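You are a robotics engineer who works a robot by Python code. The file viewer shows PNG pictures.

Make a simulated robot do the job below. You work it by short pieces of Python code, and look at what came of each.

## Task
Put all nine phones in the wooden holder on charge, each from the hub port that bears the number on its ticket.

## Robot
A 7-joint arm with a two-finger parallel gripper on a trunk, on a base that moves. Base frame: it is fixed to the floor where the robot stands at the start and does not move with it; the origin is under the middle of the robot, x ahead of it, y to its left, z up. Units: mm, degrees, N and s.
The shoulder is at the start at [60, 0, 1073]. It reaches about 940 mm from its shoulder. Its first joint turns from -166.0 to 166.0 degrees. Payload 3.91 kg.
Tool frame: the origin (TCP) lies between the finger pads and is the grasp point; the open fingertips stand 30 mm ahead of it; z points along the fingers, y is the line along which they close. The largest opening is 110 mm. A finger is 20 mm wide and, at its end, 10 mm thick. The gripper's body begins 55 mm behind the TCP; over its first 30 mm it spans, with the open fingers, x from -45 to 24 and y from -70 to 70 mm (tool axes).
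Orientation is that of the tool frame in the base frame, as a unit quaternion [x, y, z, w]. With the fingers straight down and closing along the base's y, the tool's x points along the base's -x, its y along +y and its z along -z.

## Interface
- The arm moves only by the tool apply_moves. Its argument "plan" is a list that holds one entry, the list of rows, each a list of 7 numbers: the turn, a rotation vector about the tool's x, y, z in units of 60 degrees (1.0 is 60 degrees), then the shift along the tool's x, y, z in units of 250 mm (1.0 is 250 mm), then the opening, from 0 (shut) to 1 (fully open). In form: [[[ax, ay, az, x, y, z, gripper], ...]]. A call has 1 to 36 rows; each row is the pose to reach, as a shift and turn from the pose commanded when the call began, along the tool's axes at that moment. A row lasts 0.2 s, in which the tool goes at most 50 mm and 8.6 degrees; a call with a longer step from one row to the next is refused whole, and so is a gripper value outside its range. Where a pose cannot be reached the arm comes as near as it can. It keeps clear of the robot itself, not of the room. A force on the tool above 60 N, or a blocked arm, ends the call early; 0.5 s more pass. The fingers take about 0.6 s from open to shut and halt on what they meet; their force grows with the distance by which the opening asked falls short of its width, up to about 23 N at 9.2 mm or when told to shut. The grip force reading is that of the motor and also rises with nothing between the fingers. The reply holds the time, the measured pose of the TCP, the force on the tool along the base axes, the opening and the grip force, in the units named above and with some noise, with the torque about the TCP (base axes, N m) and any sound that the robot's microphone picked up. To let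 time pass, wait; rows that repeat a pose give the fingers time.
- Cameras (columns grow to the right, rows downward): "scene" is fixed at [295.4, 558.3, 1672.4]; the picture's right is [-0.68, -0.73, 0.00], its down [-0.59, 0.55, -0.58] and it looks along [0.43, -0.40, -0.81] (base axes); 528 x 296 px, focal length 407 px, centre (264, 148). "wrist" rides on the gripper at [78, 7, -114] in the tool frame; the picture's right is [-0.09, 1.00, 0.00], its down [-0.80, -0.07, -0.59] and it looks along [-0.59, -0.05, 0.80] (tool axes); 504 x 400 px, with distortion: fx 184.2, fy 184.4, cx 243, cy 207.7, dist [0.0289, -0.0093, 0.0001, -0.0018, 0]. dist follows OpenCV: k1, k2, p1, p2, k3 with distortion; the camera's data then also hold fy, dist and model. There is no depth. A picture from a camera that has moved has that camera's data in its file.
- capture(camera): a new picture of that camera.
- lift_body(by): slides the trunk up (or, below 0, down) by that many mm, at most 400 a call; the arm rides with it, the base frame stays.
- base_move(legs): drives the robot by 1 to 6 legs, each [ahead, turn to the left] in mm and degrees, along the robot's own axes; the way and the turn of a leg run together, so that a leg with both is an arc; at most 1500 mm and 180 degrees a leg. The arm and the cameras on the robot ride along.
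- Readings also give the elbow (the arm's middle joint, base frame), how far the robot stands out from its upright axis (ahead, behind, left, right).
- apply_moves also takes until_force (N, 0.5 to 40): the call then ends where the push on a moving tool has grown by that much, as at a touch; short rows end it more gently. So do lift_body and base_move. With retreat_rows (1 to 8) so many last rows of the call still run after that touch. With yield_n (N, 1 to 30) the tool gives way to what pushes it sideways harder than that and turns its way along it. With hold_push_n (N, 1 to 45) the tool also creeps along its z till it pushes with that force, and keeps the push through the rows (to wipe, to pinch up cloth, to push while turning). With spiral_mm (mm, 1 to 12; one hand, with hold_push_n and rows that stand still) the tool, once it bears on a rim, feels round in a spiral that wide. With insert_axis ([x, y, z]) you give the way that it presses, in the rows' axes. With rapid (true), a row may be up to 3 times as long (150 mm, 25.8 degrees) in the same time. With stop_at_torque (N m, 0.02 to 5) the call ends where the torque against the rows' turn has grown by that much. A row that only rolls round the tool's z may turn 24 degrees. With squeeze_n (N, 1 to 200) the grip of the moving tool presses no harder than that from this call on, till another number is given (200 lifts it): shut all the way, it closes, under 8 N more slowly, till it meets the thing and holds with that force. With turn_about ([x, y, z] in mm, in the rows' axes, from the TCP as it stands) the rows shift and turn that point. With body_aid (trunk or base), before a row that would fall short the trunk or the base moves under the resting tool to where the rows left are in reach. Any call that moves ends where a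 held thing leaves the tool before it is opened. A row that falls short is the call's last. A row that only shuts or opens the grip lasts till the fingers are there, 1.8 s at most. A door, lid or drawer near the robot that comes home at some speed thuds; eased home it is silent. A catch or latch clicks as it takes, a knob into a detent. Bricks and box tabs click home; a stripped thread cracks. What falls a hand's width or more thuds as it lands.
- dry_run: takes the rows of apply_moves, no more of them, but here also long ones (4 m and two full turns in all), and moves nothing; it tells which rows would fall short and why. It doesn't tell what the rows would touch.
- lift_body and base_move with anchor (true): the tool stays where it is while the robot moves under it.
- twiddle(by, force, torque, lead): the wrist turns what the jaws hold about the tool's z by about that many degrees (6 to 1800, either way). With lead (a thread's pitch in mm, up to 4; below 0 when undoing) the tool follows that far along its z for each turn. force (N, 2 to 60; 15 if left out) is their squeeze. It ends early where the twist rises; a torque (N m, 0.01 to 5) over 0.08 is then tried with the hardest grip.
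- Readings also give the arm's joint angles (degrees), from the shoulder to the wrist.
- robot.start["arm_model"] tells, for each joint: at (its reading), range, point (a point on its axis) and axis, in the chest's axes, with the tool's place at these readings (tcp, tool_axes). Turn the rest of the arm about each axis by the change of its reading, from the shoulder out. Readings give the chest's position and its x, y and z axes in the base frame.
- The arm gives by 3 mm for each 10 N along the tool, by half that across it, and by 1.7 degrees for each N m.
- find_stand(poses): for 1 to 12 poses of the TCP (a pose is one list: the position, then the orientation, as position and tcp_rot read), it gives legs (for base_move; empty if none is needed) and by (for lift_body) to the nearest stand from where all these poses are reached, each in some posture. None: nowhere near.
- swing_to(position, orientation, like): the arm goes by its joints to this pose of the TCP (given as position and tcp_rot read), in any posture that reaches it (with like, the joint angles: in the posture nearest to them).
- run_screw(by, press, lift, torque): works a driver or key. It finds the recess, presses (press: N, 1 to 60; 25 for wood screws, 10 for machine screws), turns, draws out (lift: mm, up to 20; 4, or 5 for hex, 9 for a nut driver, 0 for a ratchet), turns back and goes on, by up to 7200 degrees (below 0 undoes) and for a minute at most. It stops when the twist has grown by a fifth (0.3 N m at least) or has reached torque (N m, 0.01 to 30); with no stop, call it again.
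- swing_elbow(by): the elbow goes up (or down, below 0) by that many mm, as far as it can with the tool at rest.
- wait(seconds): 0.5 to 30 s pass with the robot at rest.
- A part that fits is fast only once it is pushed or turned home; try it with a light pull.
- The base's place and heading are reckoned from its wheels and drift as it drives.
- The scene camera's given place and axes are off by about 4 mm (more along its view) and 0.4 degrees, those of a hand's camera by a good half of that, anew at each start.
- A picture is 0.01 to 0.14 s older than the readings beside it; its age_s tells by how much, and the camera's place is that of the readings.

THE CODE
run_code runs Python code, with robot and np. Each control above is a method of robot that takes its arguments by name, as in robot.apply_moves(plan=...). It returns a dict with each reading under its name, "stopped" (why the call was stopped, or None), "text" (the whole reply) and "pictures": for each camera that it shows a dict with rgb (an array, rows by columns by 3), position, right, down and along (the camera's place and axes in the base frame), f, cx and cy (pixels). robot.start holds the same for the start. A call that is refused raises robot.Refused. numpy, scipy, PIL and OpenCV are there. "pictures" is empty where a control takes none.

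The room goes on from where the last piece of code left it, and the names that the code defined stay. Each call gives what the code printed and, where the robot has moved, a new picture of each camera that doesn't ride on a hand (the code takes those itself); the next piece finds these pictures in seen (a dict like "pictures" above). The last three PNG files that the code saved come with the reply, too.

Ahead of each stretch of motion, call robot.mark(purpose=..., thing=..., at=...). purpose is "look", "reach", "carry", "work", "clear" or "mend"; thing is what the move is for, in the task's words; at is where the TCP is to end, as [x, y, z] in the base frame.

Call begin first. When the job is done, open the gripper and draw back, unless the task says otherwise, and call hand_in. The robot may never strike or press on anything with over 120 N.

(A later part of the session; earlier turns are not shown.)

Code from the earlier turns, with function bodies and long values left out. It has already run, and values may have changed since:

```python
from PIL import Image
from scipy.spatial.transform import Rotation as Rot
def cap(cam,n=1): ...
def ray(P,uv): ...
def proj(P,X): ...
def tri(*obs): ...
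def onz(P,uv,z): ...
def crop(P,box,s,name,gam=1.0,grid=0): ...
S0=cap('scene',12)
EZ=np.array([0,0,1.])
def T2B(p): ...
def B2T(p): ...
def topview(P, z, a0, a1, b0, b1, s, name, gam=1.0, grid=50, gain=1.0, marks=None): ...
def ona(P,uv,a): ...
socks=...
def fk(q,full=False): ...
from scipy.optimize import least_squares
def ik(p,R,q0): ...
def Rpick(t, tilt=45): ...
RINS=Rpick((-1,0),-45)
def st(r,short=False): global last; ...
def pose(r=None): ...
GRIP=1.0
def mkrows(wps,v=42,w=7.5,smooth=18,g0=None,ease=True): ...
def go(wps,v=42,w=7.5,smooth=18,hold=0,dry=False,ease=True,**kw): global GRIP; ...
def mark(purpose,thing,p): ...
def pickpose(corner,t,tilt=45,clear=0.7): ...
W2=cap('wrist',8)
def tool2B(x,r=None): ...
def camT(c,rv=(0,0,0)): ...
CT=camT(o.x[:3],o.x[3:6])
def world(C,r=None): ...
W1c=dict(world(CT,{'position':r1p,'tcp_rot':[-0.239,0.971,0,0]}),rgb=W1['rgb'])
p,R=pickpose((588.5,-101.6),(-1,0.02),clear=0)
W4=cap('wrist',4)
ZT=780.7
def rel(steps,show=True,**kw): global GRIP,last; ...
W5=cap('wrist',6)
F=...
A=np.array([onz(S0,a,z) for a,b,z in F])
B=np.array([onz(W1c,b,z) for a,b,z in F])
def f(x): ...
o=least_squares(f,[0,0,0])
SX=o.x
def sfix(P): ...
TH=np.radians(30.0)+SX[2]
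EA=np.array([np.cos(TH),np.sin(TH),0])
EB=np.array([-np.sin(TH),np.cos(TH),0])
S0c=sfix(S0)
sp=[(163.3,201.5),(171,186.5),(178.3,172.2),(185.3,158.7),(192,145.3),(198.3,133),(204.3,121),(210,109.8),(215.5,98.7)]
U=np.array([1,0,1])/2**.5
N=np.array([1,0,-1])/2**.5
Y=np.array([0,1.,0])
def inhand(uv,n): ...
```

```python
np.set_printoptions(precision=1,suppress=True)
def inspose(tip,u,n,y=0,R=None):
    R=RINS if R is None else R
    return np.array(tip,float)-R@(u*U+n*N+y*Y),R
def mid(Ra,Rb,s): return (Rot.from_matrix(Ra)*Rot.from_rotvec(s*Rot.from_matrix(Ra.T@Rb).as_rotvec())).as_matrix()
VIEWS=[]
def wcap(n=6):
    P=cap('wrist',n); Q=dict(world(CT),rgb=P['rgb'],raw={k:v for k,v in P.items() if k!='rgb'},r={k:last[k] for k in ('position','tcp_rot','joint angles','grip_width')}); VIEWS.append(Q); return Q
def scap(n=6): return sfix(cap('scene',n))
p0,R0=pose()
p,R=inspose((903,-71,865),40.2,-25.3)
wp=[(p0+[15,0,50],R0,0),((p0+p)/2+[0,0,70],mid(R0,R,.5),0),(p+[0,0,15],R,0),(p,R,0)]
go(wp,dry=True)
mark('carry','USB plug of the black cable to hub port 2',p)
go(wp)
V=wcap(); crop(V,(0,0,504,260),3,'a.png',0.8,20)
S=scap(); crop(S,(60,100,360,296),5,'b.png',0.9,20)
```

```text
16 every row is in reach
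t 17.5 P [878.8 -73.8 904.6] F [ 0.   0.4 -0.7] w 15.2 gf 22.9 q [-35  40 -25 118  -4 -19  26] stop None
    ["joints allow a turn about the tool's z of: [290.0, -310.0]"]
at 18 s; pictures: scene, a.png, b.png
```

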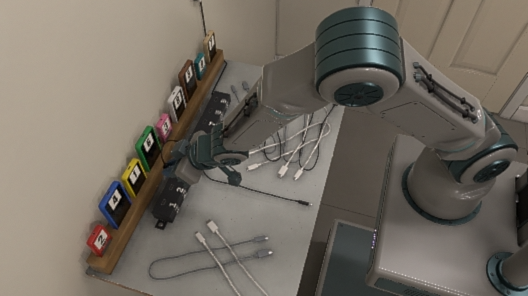

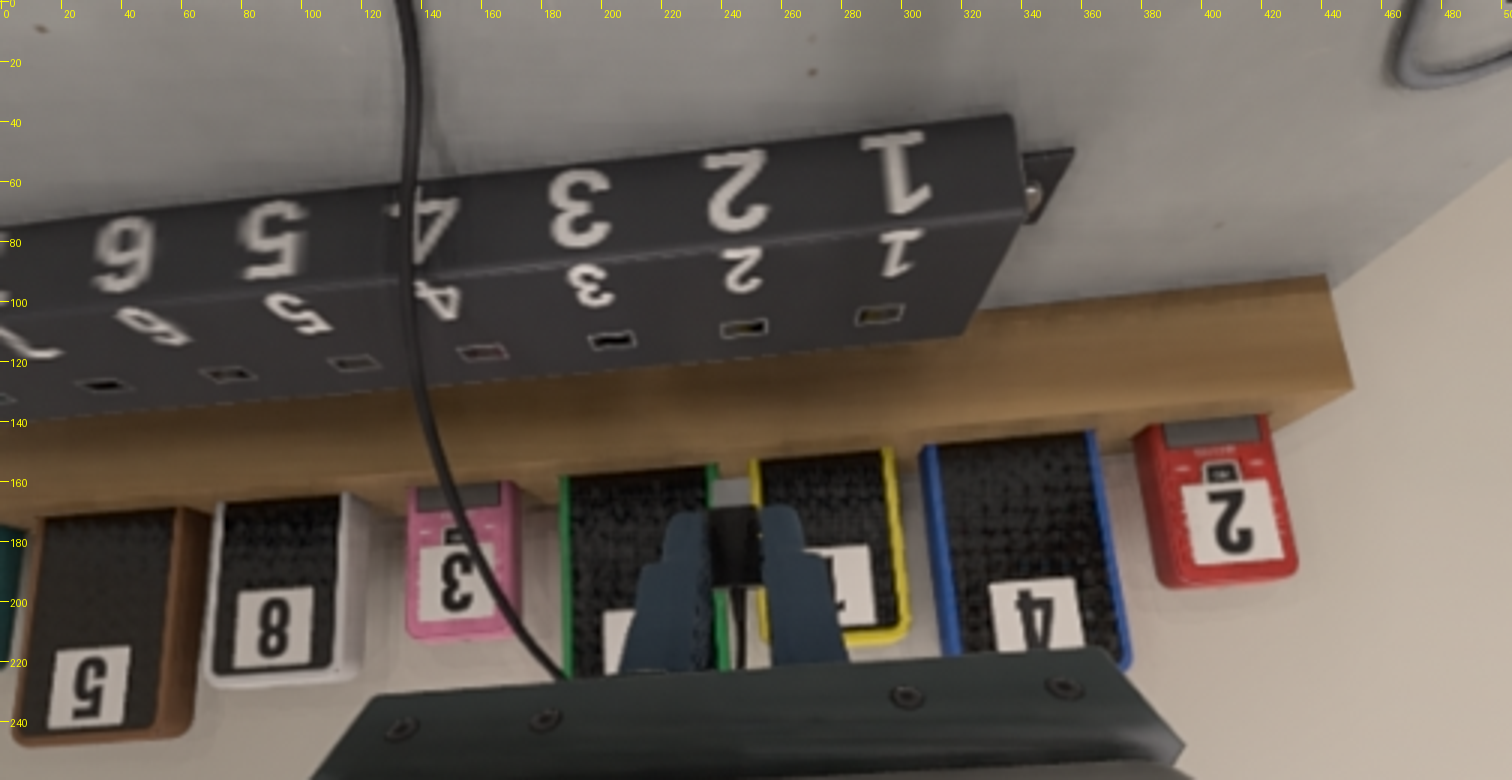

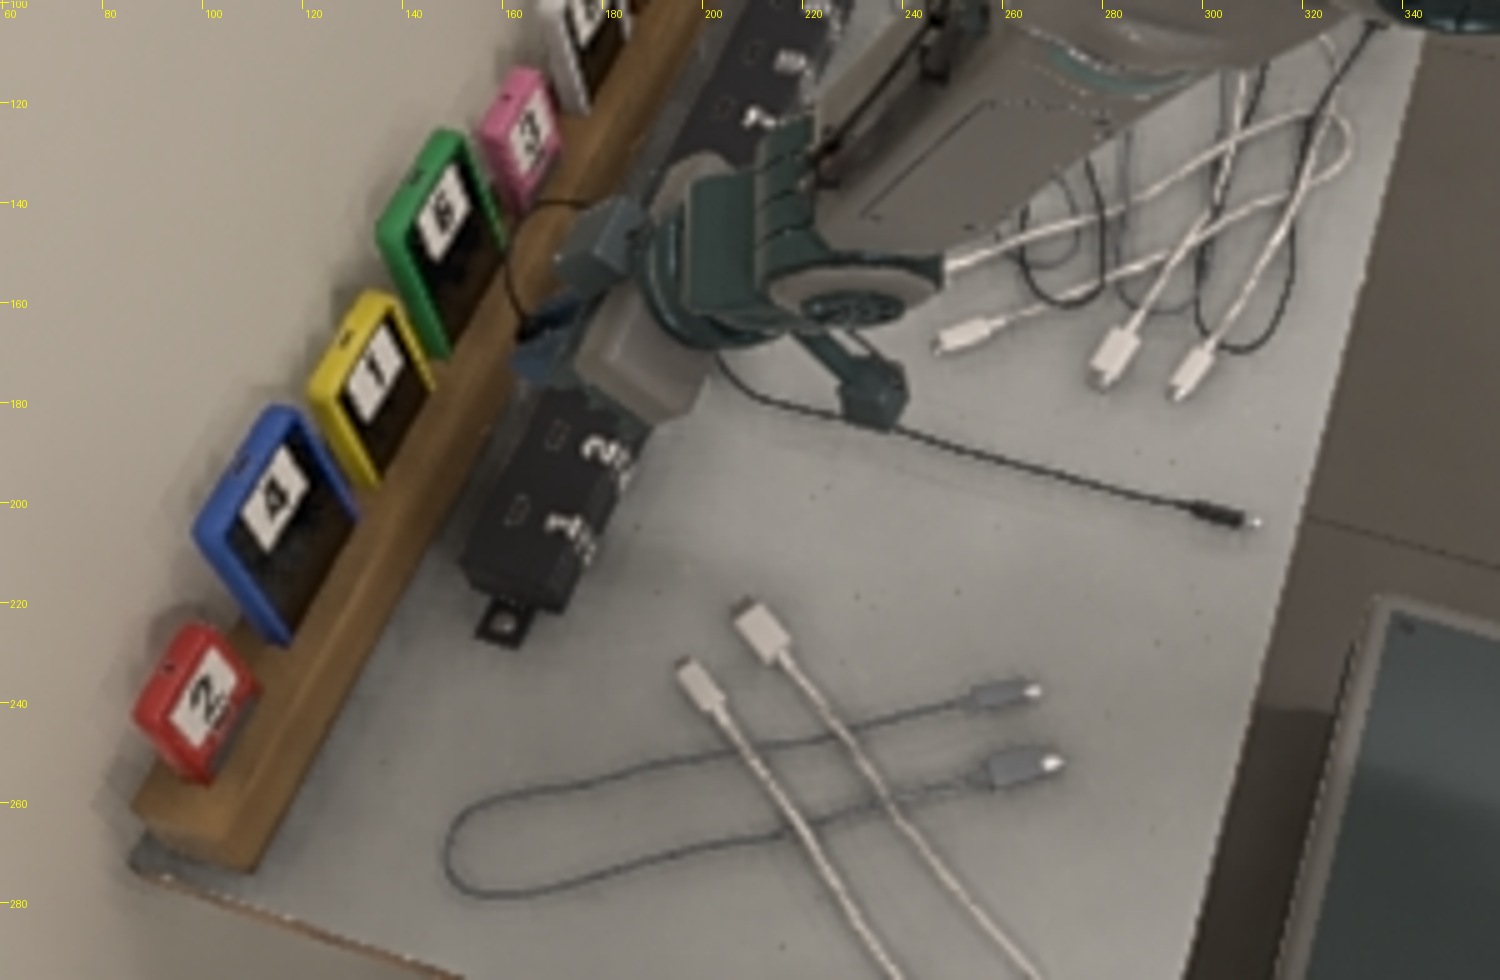

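```python
def subpix_edge(P,u,v0,v1,sign):
    g=P['rgb'].mean(2)[:,u-1:u+2].mean(1); d=np.diff(g)*sign; i=v0+np.argmax(d[v0:v1]); w=np.clip(d[i-2:i+3],0,None); return (np.arange(i-2,i+3)+.5)@w/w.sum()
for u in (60,110,170,220,270,325):
    v=subpix_edge(V,u,int(76-u*0.112)-6,int(76-u*0.112)+6,-1); print(u,round(v,1),B2T(onz(V,(u,v),ZT)))
crop(V,(175,35,345,125),9,'a.png',0.6,5)
topview(V,808,850,940,-270,20,5,'b.png',grid=10,gam=0.6)
```

```text
60 67.7 [ 875.1 -223.9  780.7]
110 62.6 [ 875.2 -179.8  780.7]
170 56.3 [ 875.1 -128.1  780.7]
220 50.7 [874.9 -85.9 780.7]
270 45.0 [874.9 -44.8 780.7]
325 38.3 [874.8  -1.1 780.7]
at 18 s; pictures: a.png, b.png
```

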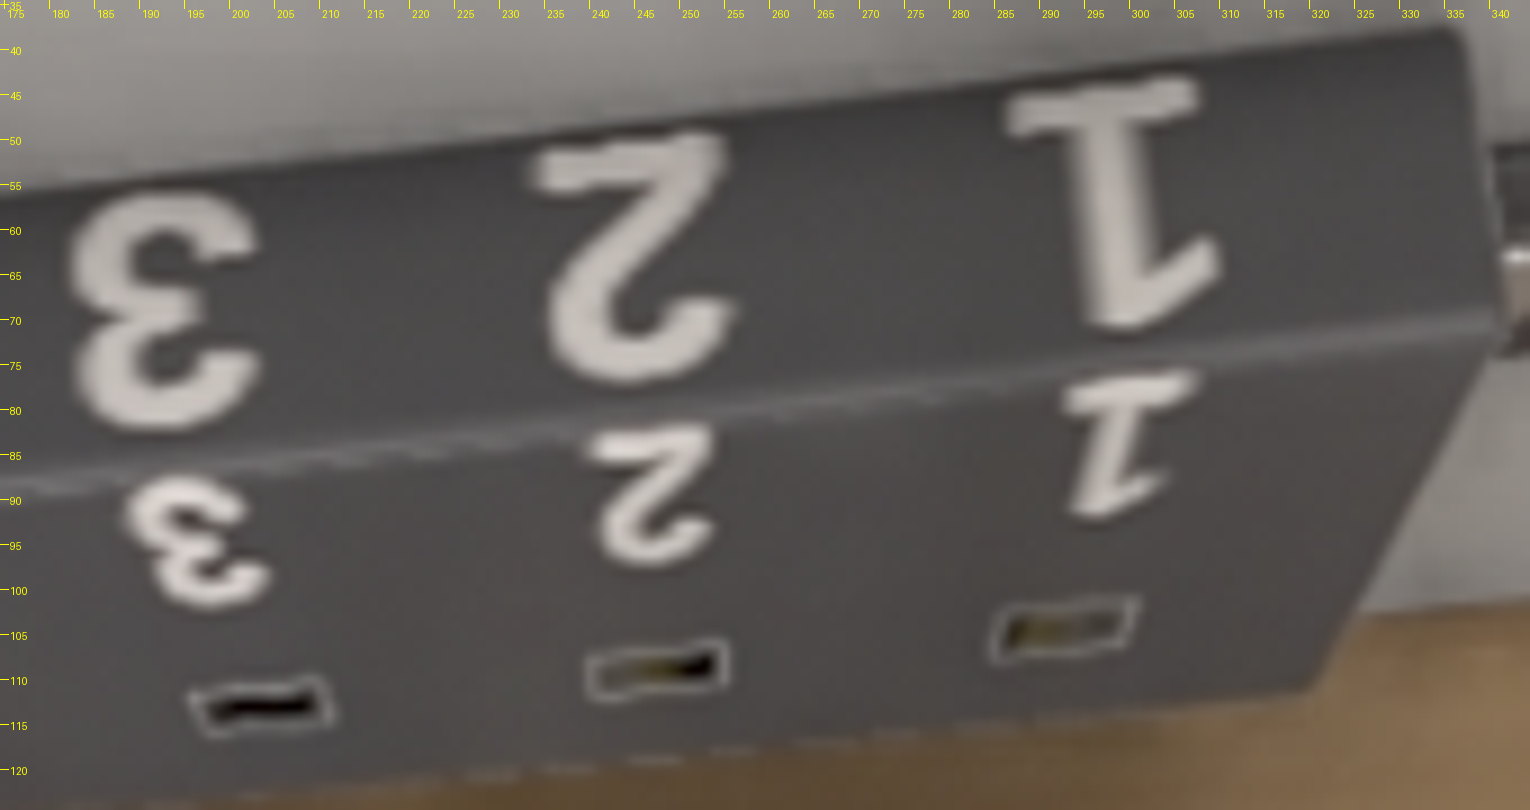

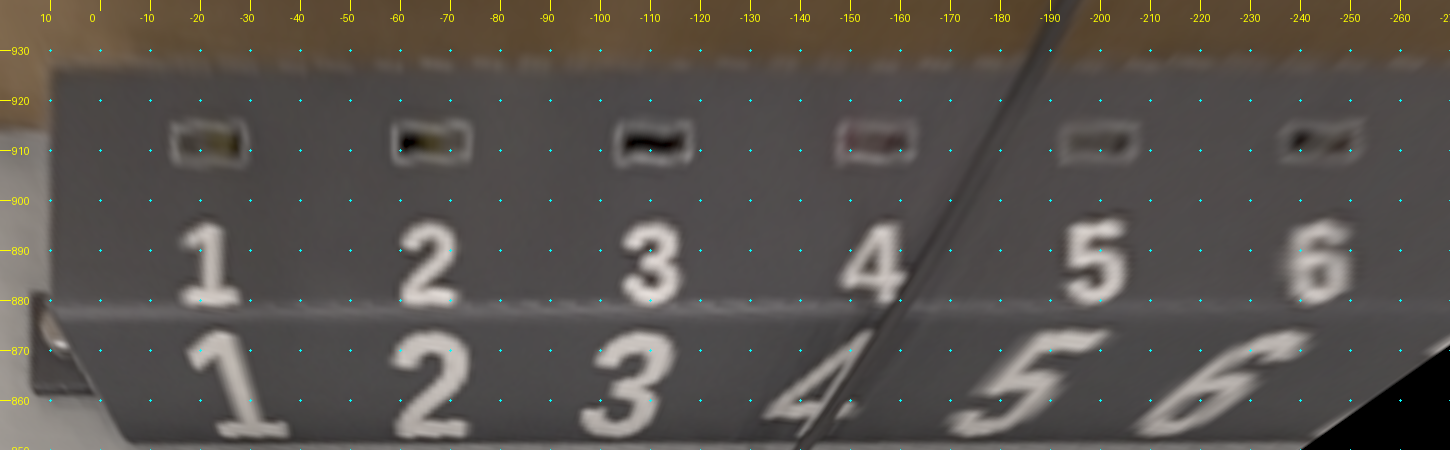

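```python
V1=V
p,R=inspose((907.5,-66.3,818),40.2,-25.3)
mark('carry','USB plug of the black cable to hub port 2',p)
go([(p,R,0)],v=25)
V=wcap(); crop(V,(175,115,320,215),10,'a.png',0.6,5)
topview(V,810.7,850,940,-270,20,5,'b.png',grid=10,gam=0.6)
```

```text
t 18.3 P [881.6 -64.7 856.2] F [ 0.2 -0.2 -1.2] w 15.2 gf 22.9 q [-36  48 -24 116  -2 -23  26] stop None
    ["joints allow a turn about the tool's z of: [290.0, -270.0]"]
at 19 s; pictures: scene, a.png, b.png
```

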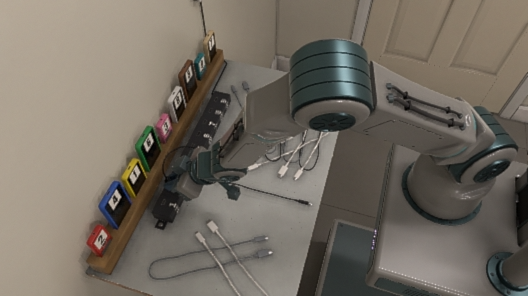

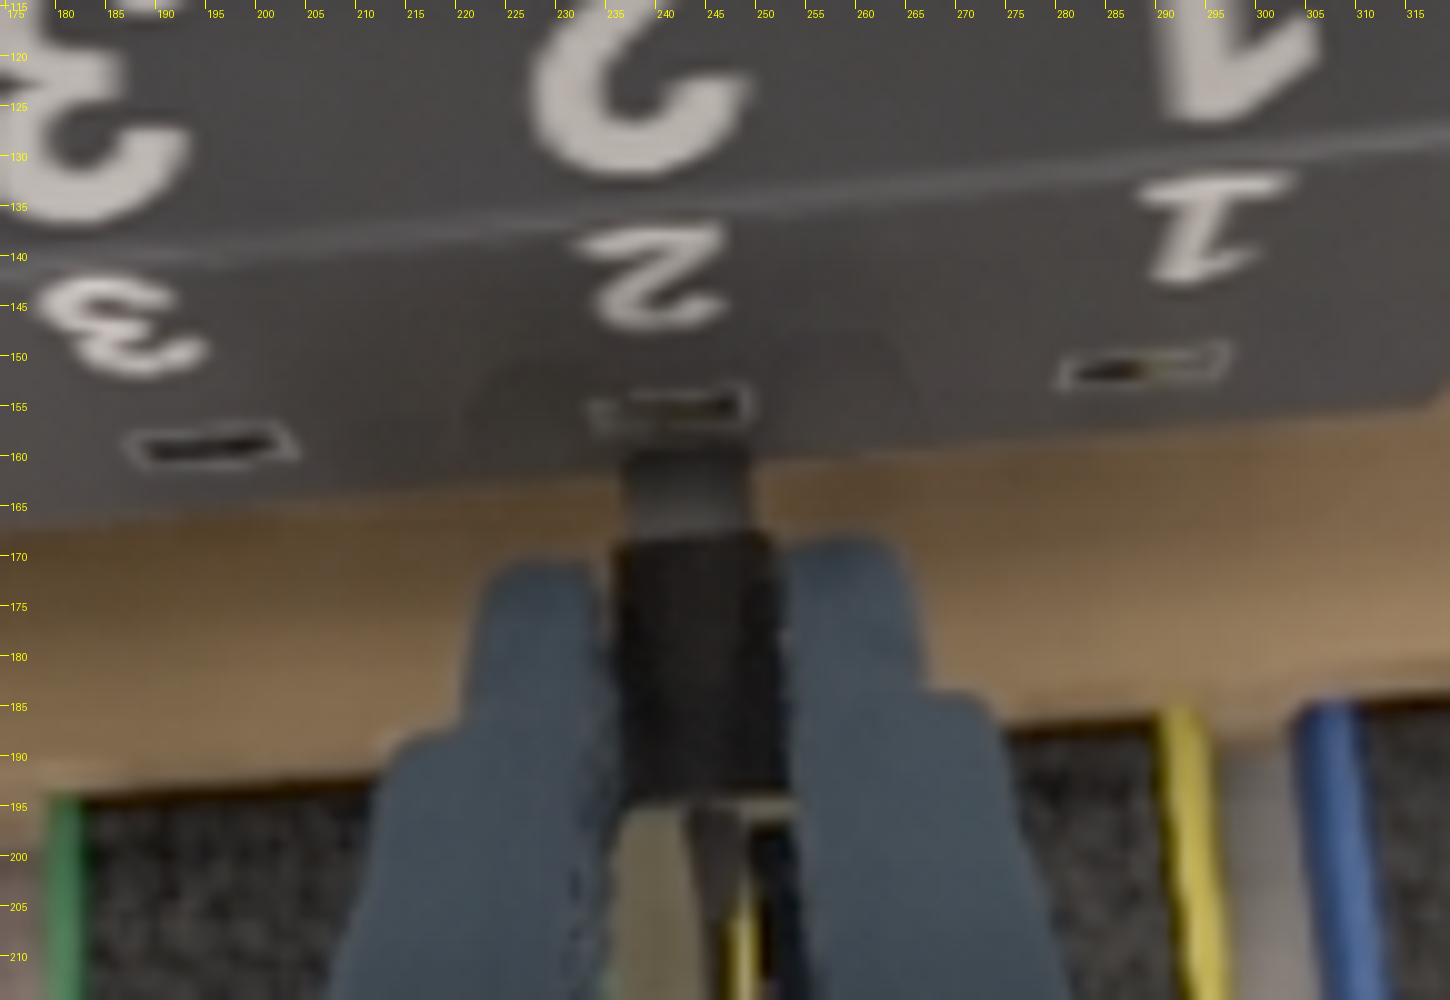

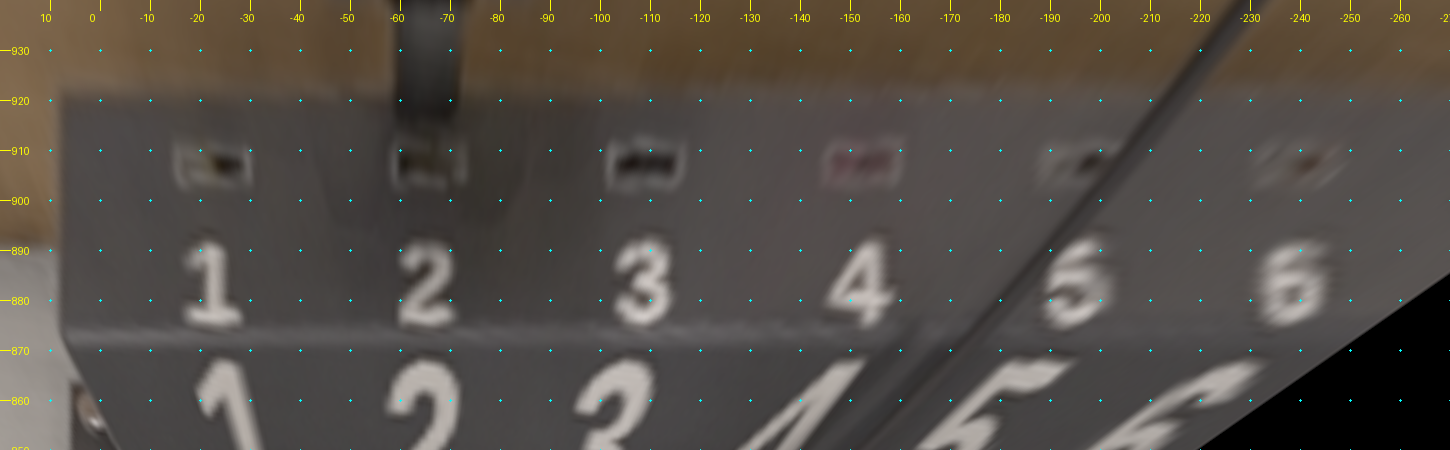

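```python
V2=V
for a,b in [((292.6,104.5),(289,151)),((247.4,109),(241.3,155.3)),((203.6,113),(195.5,159))]:
    X,e=tri((V1,a),(V2,b));print(B2T(X),e,B2T(onz(V2,b,810.7)))
def tipnow(H):
    p,R=pose(); return p+R@(H[0]*U+H[1]*Y+H[2]*N)
H=(40.2,0.1,-25.3)
print(tipnow(H),pose()[1]@U,pose()[1]@Y)
d=np.array([907.3,-65.9,0])-tipnow(H); d[2]=0
mark('work','USB plug into hub port 2',pose()[0]+d-[0,0,14])
rel([(d+[0,0,-1.5],0)]+[(d+[0,0,-z],0) for z in np.arange(3,17,1.5)],until_force=5)
print(tipnow(H),last['wrist_torque'])
V=wcap(); crop(V,(175,115,320,215),10,'a.png',0.6,5)
```

```text
[910.3 -21.9 808.8] [array([ 0.3, -0. ]), array([-0.3, -0. ])] [906.1 -22.5 810.7]
[909.6 -66.4 809.3] [array([0.1, 0. ]), array([-0.2, -0. ])] [906.6 -66.1 810.7]
[ 909.6 -110.2  809.2] [array([0.2, 0.1]), array([-0.2, -0.1])] [ 906.4 -109.   810.7]
[906.9 -64.5 816. ] [-0. -0. -1.] [-0.  1. -0.]
t 20.4 P [881.7 -67.5 851.7] F [-0.6 -0.5  0.6] w 15.2 gf 22.9 q [-35  48 -24 116  -1 -24  26] stop stopped in row 7: the force on the tool changed by as much as was asked; the commanded pose now lies on the row's line, as far along as the tool got
    ["joints allow a turn about the tool's z of: [290.0, -270.0]", "stopped in row 7: the force on the tool changed by as much as was asked; the commanded pose now lies on the row's line, as far along as the tool got"]
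[907.2 -67.3 811.6] [0.02, -0.02, 0.0]
at 20 s; pictures: scene, a.png
```

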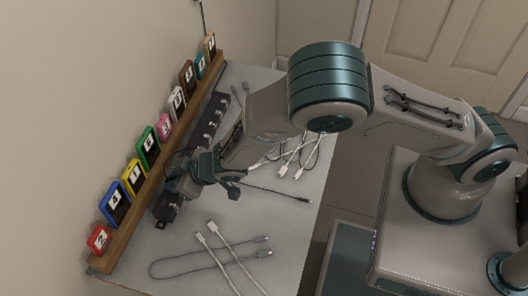

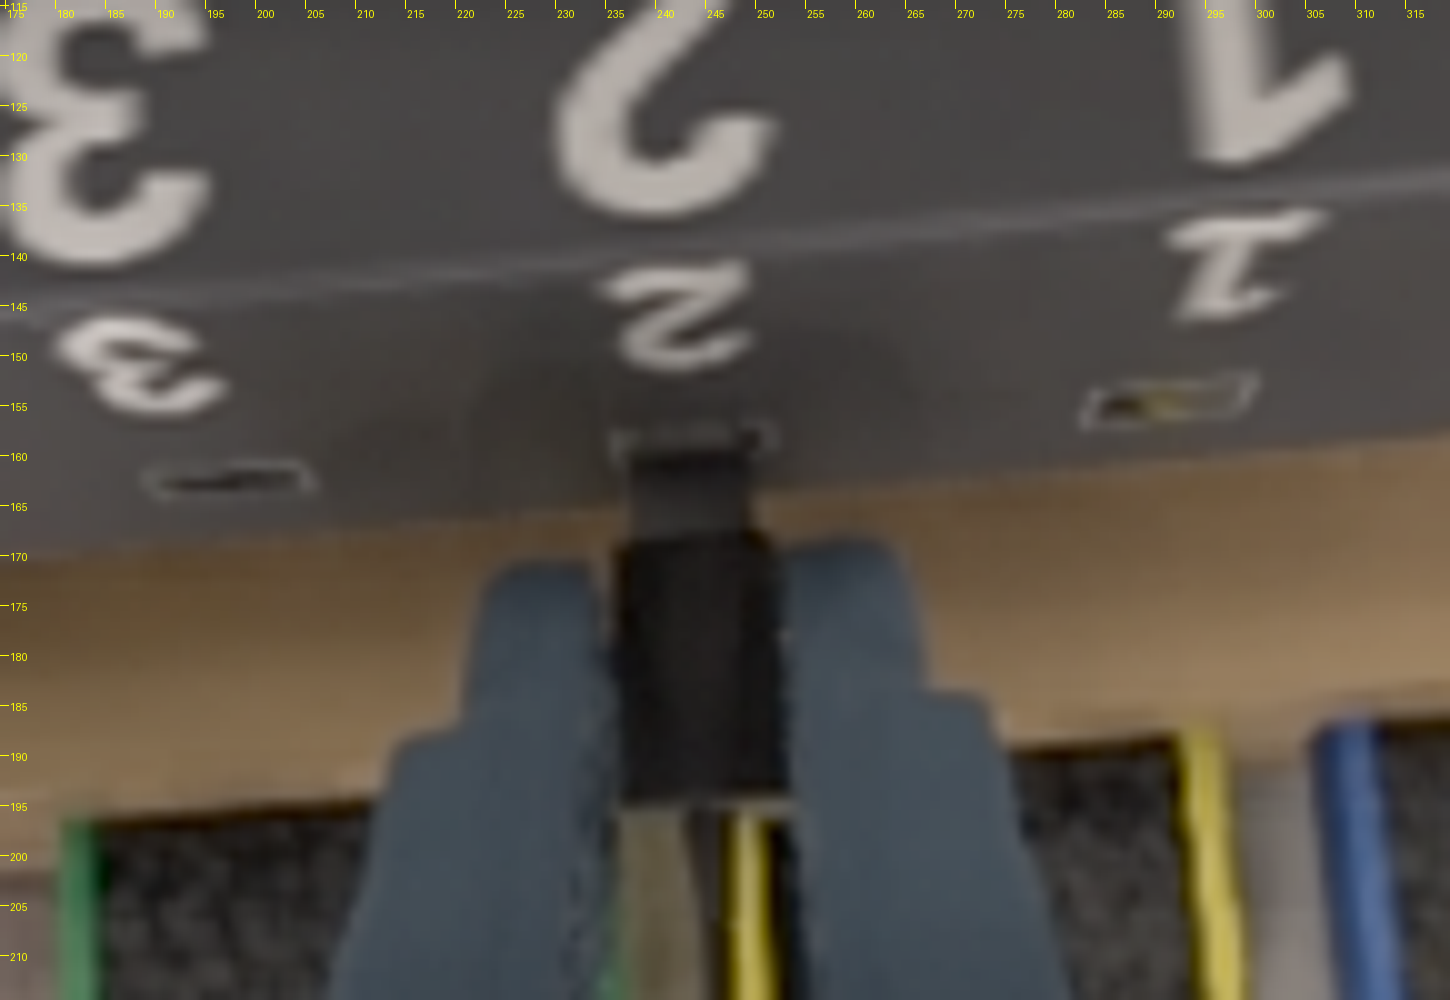

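```python
r=rel([((0,0.3,0),0)]*5,hold_push_n=15,spiral_mm=3,insert_axis=[float(x) for x in U])
print(tipnow(H),last['wrist_torque'])
V=wcap(); crop(V,(175,115,320,215),10,'a.png',0.6,5)
```

```text
t 28.3 P [876.  -63.9 842.8] F [-2.1 -0.8  3.4] w 15.2 gf 22.6 q [-40  51 -28 117   6 -29  25] stop stopped in row 5: it sank and bears again, or is held from two sides; the commanded pose is now the measured one
    ['mean force: [-0.28, -0.74, 8.3]', "joints allow a turn about the tool's z of: [280.0, -240.0]", 'the tool went since the first touch: [-6.4, -0.9, -10.3]', 'heard: snap', 'stopped in row 5: it sank and bears again, or is held from two sides; the commanded pose is now the measured one']
[903.8 -65.6 804.3] [-0.01, 0.0, 0.02]
at 28 s; pictures: scene, a.png
```

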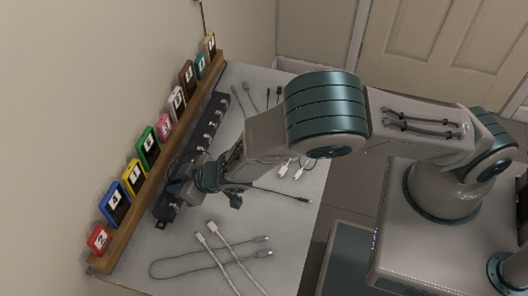

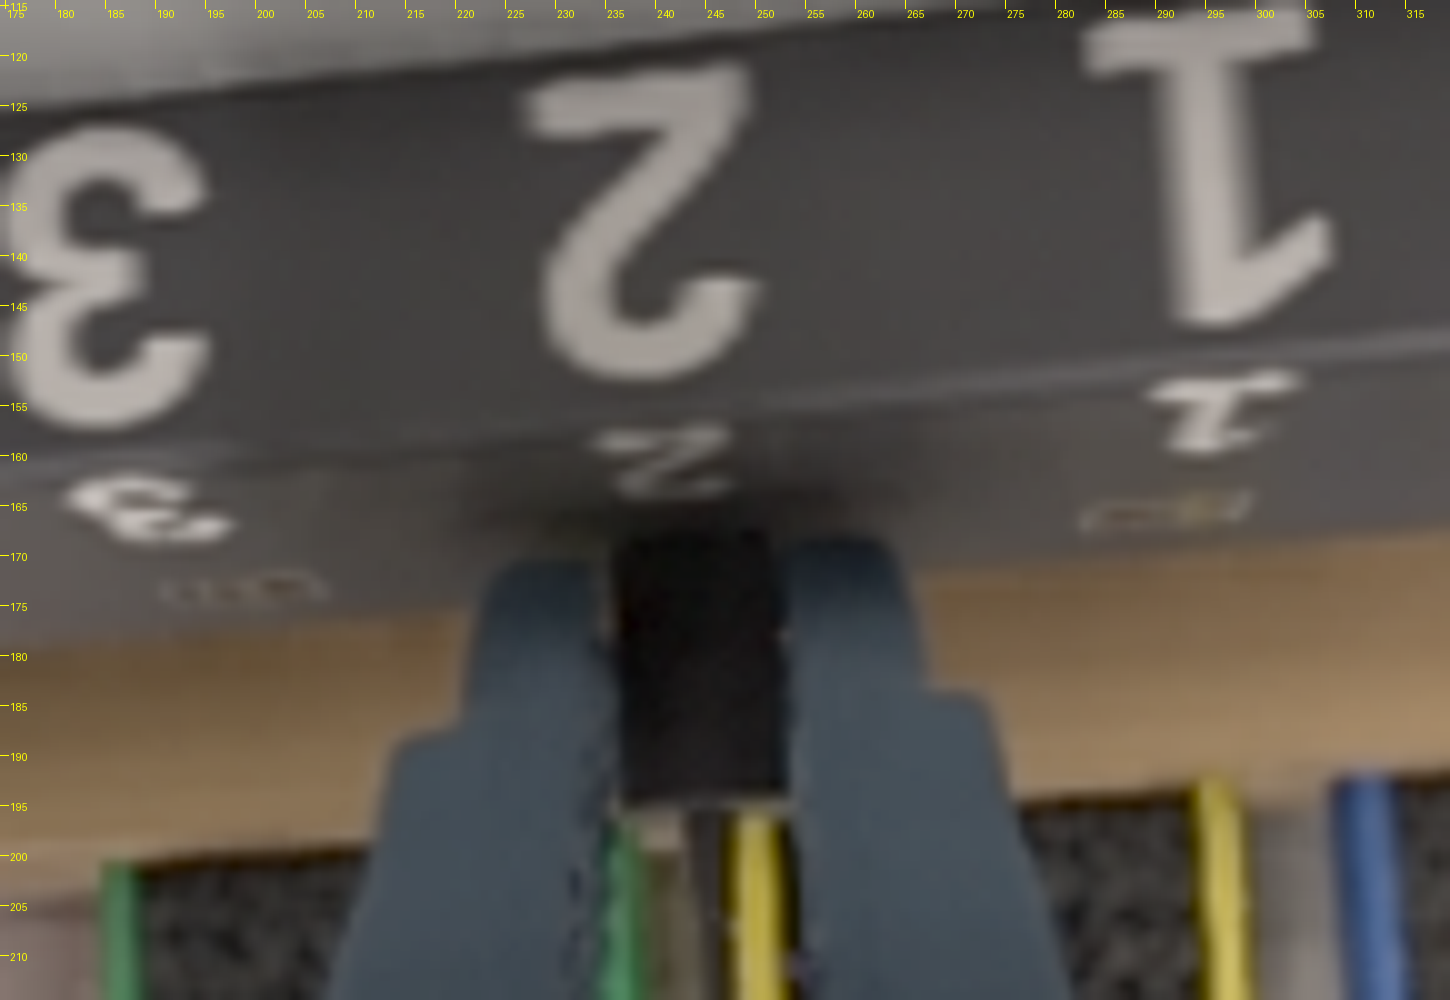

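```python
np.set_printoptions(precision=3,suppress=True)
print(pose()[1]@U,pose()[1]@Y, np.degrees(Rot.from_matrix(pose()[1]@RINS.T).as_rotvec()))
np.set_printoptions(precision=1,suppress=True)
V3=V
mark('work','light pull on the USB plug in port 2',pose()[0]+[0,0,1])
r=rel([((0,0,0.9),0)]*3)
print(tipnow(H))
V=wcap(); crop(V,(175,115,320,215),10,'a.png',0.6,5)
```

```text
[ 0.064 -0.016 -0.998] [ 0.045  0.999 -0.013] [-0.846 -3.674 -2.573]
t 29.0 P [876.1 -63.9 842.8] F [-2.6 -0.4  0.7] w 15.2 gf 22.9 q [-40  51 -27 117   6 -28  25] stop None
    ['mean force: [-2.01, -1.62, 0.77]', "joints allow a turn about the tool's z of: [280.0, -240.0]"]
[903.8 -65.4 804.2]
at 29 s; pictures: scene, a.png
```

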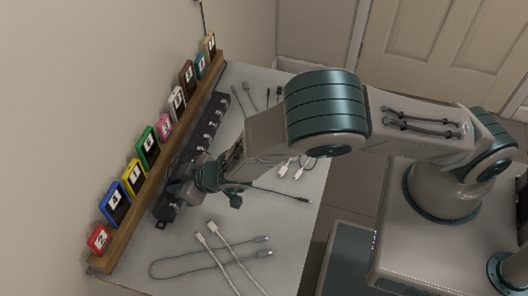

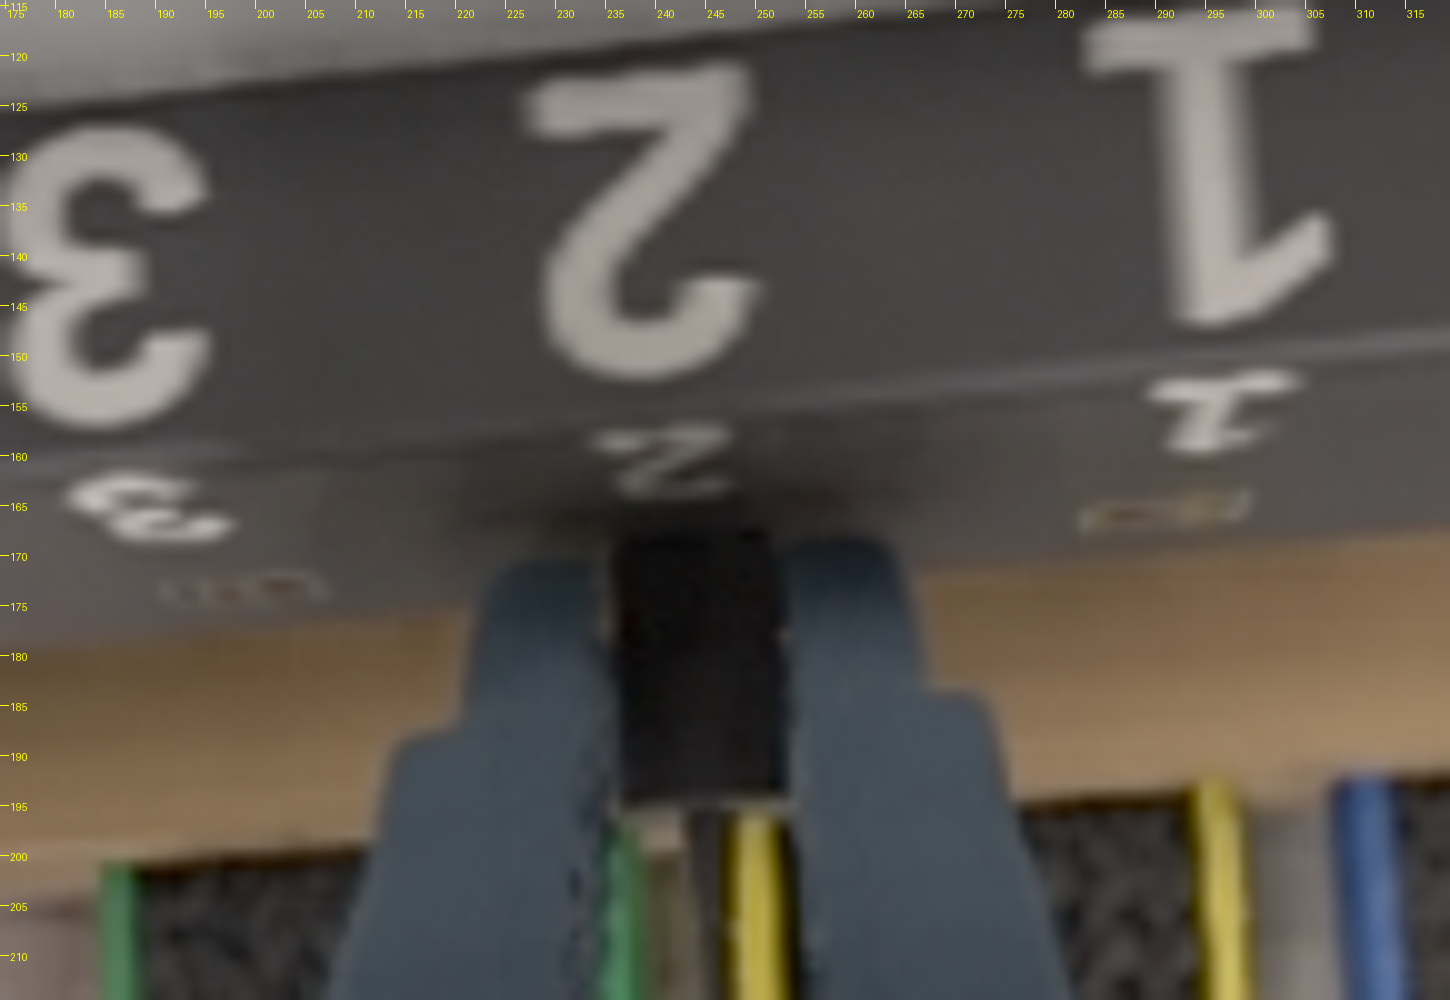

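```python
r=rel([((0,0,1.1),0)]*3)
print(tipnow(H))
```

```text
t 29.7 P [876.1 -63.9 842.9] F [-1.1  0.1 -2.9] w 15.2 gf 23.1 q [-40  51 -27 117   6 -28  25] stop None
    ['mean force: [-0.34, -0.55, -2.7]', "joints allow a turn about the tool's z of: [280.0, -240.0]"]
[903.8 -65.5 804.4]
at 30 s; pictures: scene
```

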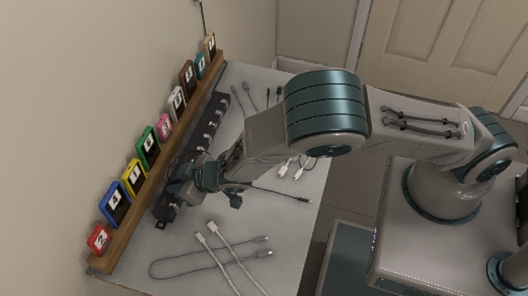

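```python
HUBZ=812.3; PORT={i:np.array([903.6,-65.7-43.3*(i-2),HUBZ]) for i in range(1,10)}
p0,R0=pose()
mark('clear','black cable in port 2',p0+[-75,10,60])
rel([((0,0,-0.5),0.24)],show=False)
p0,R0=pose()
go([(p0+[-30,0,12],R0,0.27),(p0+[-75,10,60],R0,0.3)],v=30)
V=wcap(); crop(V,(0,0,504,260),3,'a.png',0.8,20)
S=scap(); crop(S,(60,100,360,296),5,'b.png',0.9,20)
```

```text
t 32.0 P [801.6 -54.1 903.2] F [ 0.6 -0.6  0.2] w 32.4 gf 0.0 q [-50  39 -32 132  11 -29  21] stop None
    ["joints allow a turn about the tool's z of: [280.0, -290.0]"]
at 32 s; pictures: scene, a.png, b.png
```

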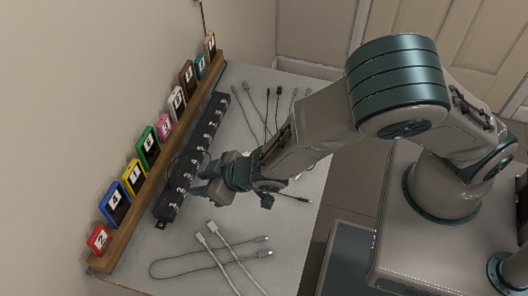

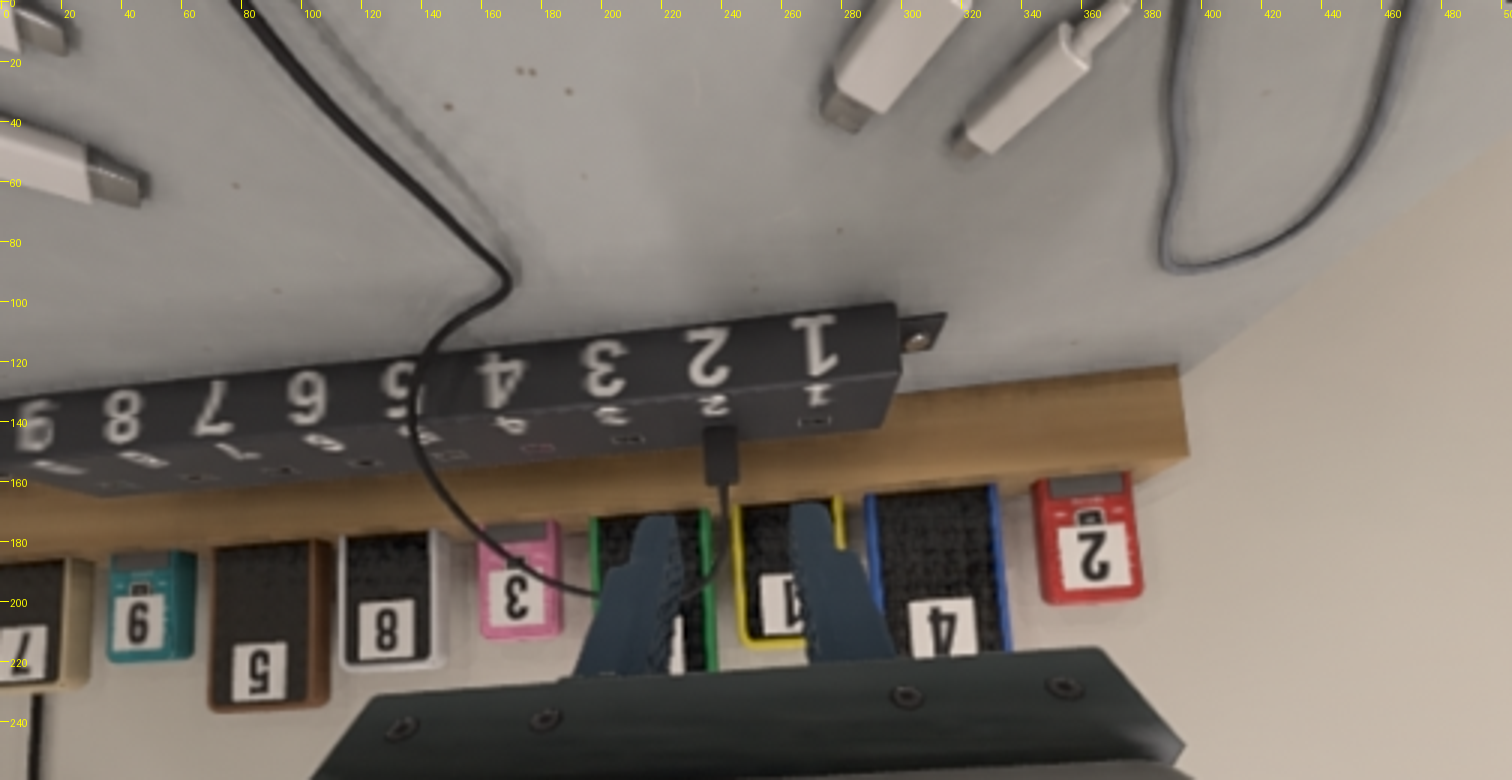

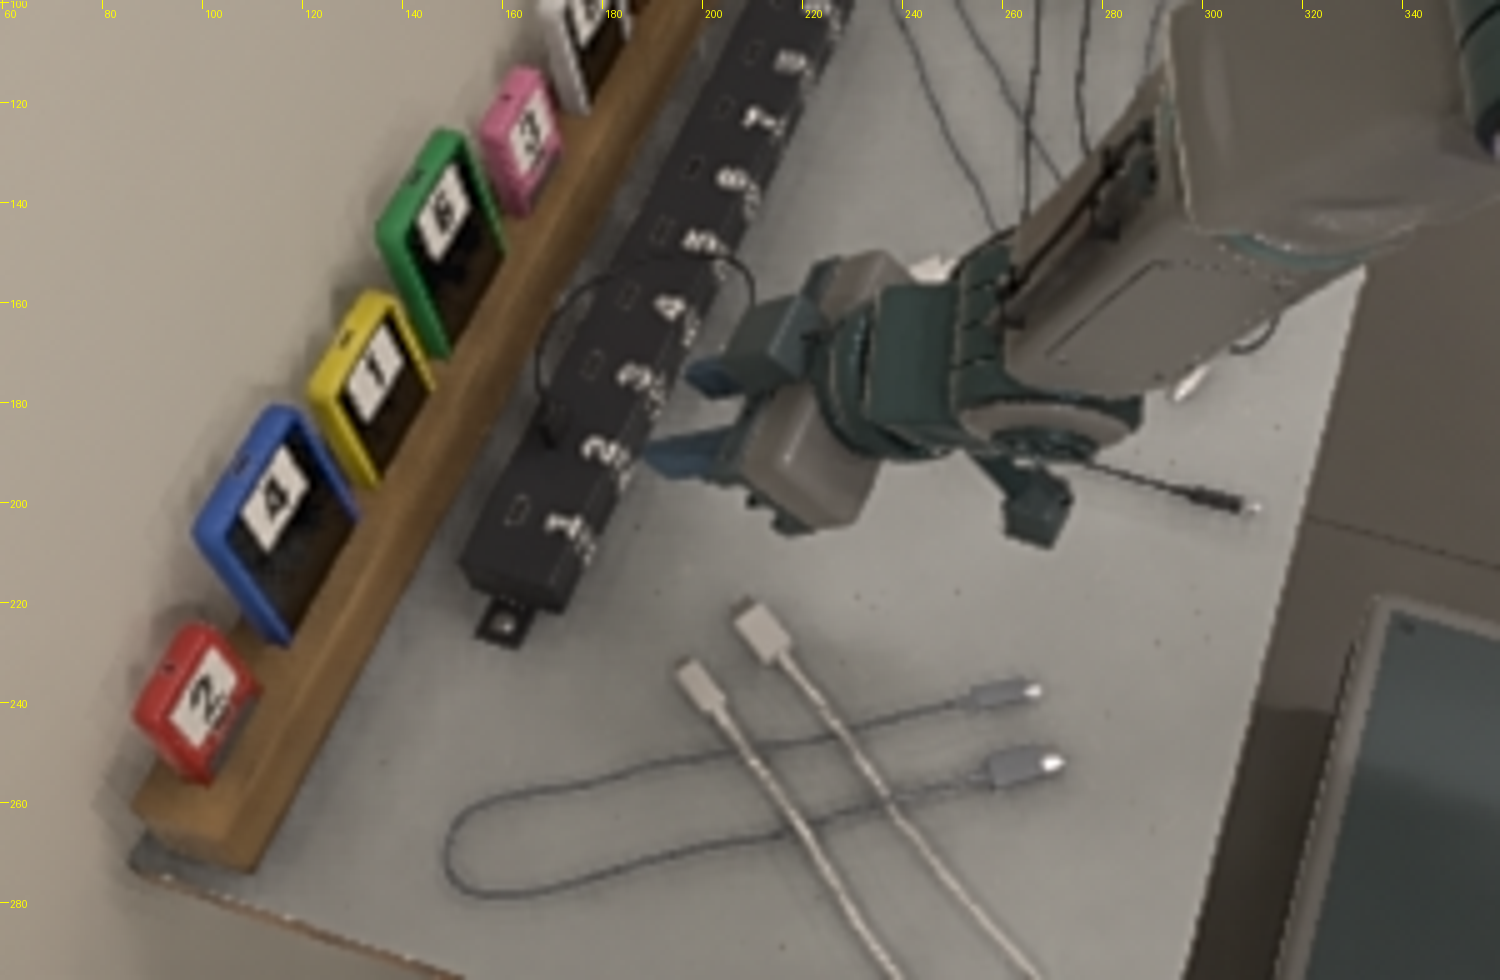

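```python
V4=V
S=scap(30)
ims=[]
for k,uv in socks.items():
    X=B2T(ona(S,uv,968)); print(k,X)
    I=topview(S,X[2],950,986,X[1]-42,X[1]+42,5,None,grid=0,gam=0.8); ims.append(I)
I=Image.new('RGB',(420*3,180*3))
for i,m in enumerate(ims): I.paste(m,((i%3)*420,(i//3)*180))
I.save('a.png')
crop(V4,(260,0,390,65),10,'b.png',1,10)
```

```text
red2 [968.  120.5 907.8]
blue4 [968.   42.  940.3]
yellow1 [968.  -36.6 919. ]
green6 [ 968.  -114.2  940. ]
pink3 [ 968.  -193.2  905.3]
white8 [ 968.  -272.   918.5]
brown5 [ 968.  -351.1  937.8]
teal9 [ 968.  -428.   904.6]
tan7 [ 968.  -507.5  918.8]
at 32 s; pictures: a.png, b.png
```

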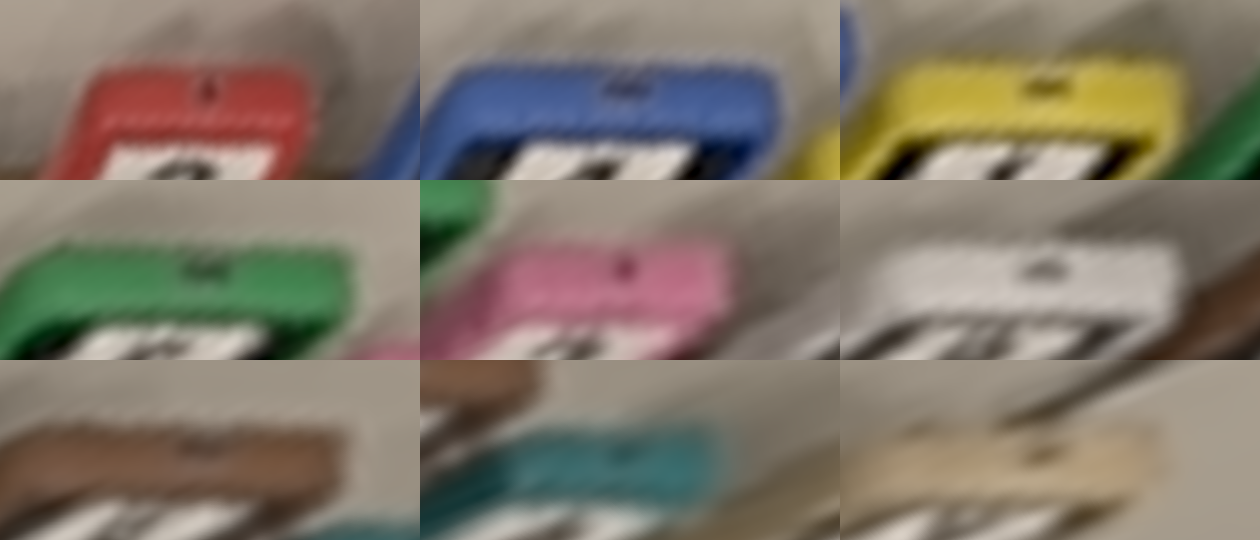

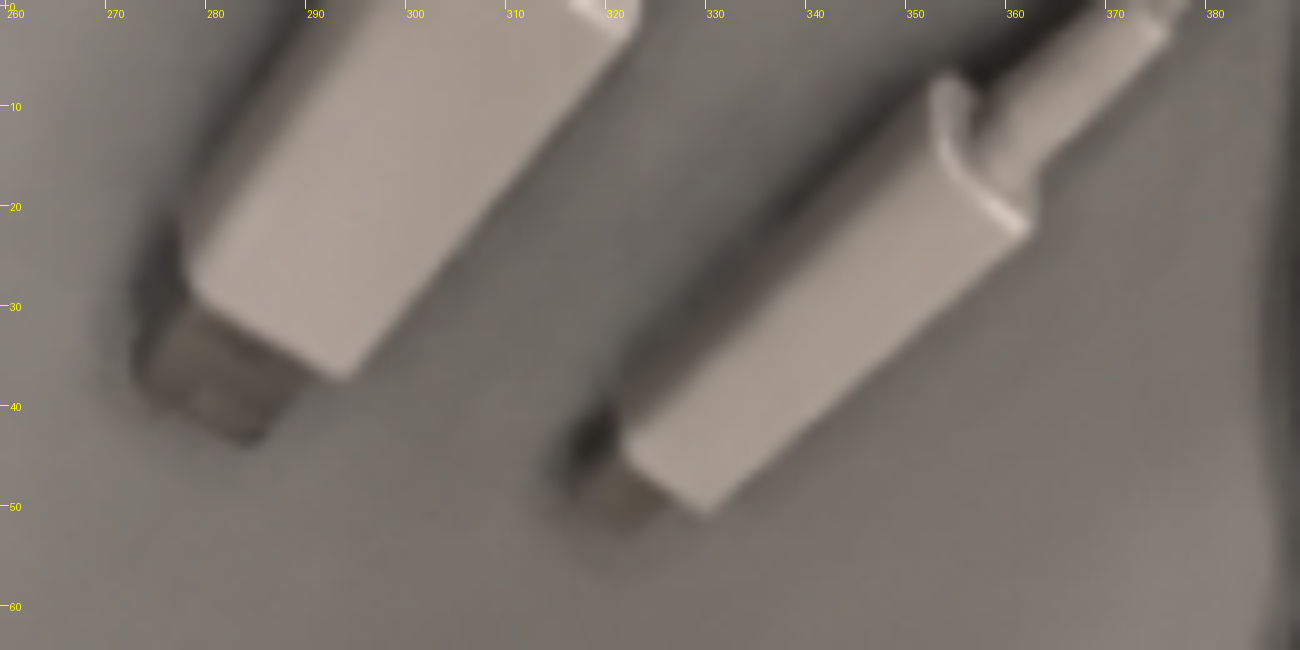

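```python
crop(W2,(0,180,170,270),9,'a.png',1,10)
crop(W4,(0,130,170,290),8,'b.png',1,10)
crop(S,(140,210,290,296),10,'c.png',1,10)
```

```text
at 32 s; pictures: a.png, b.png, c.png
```

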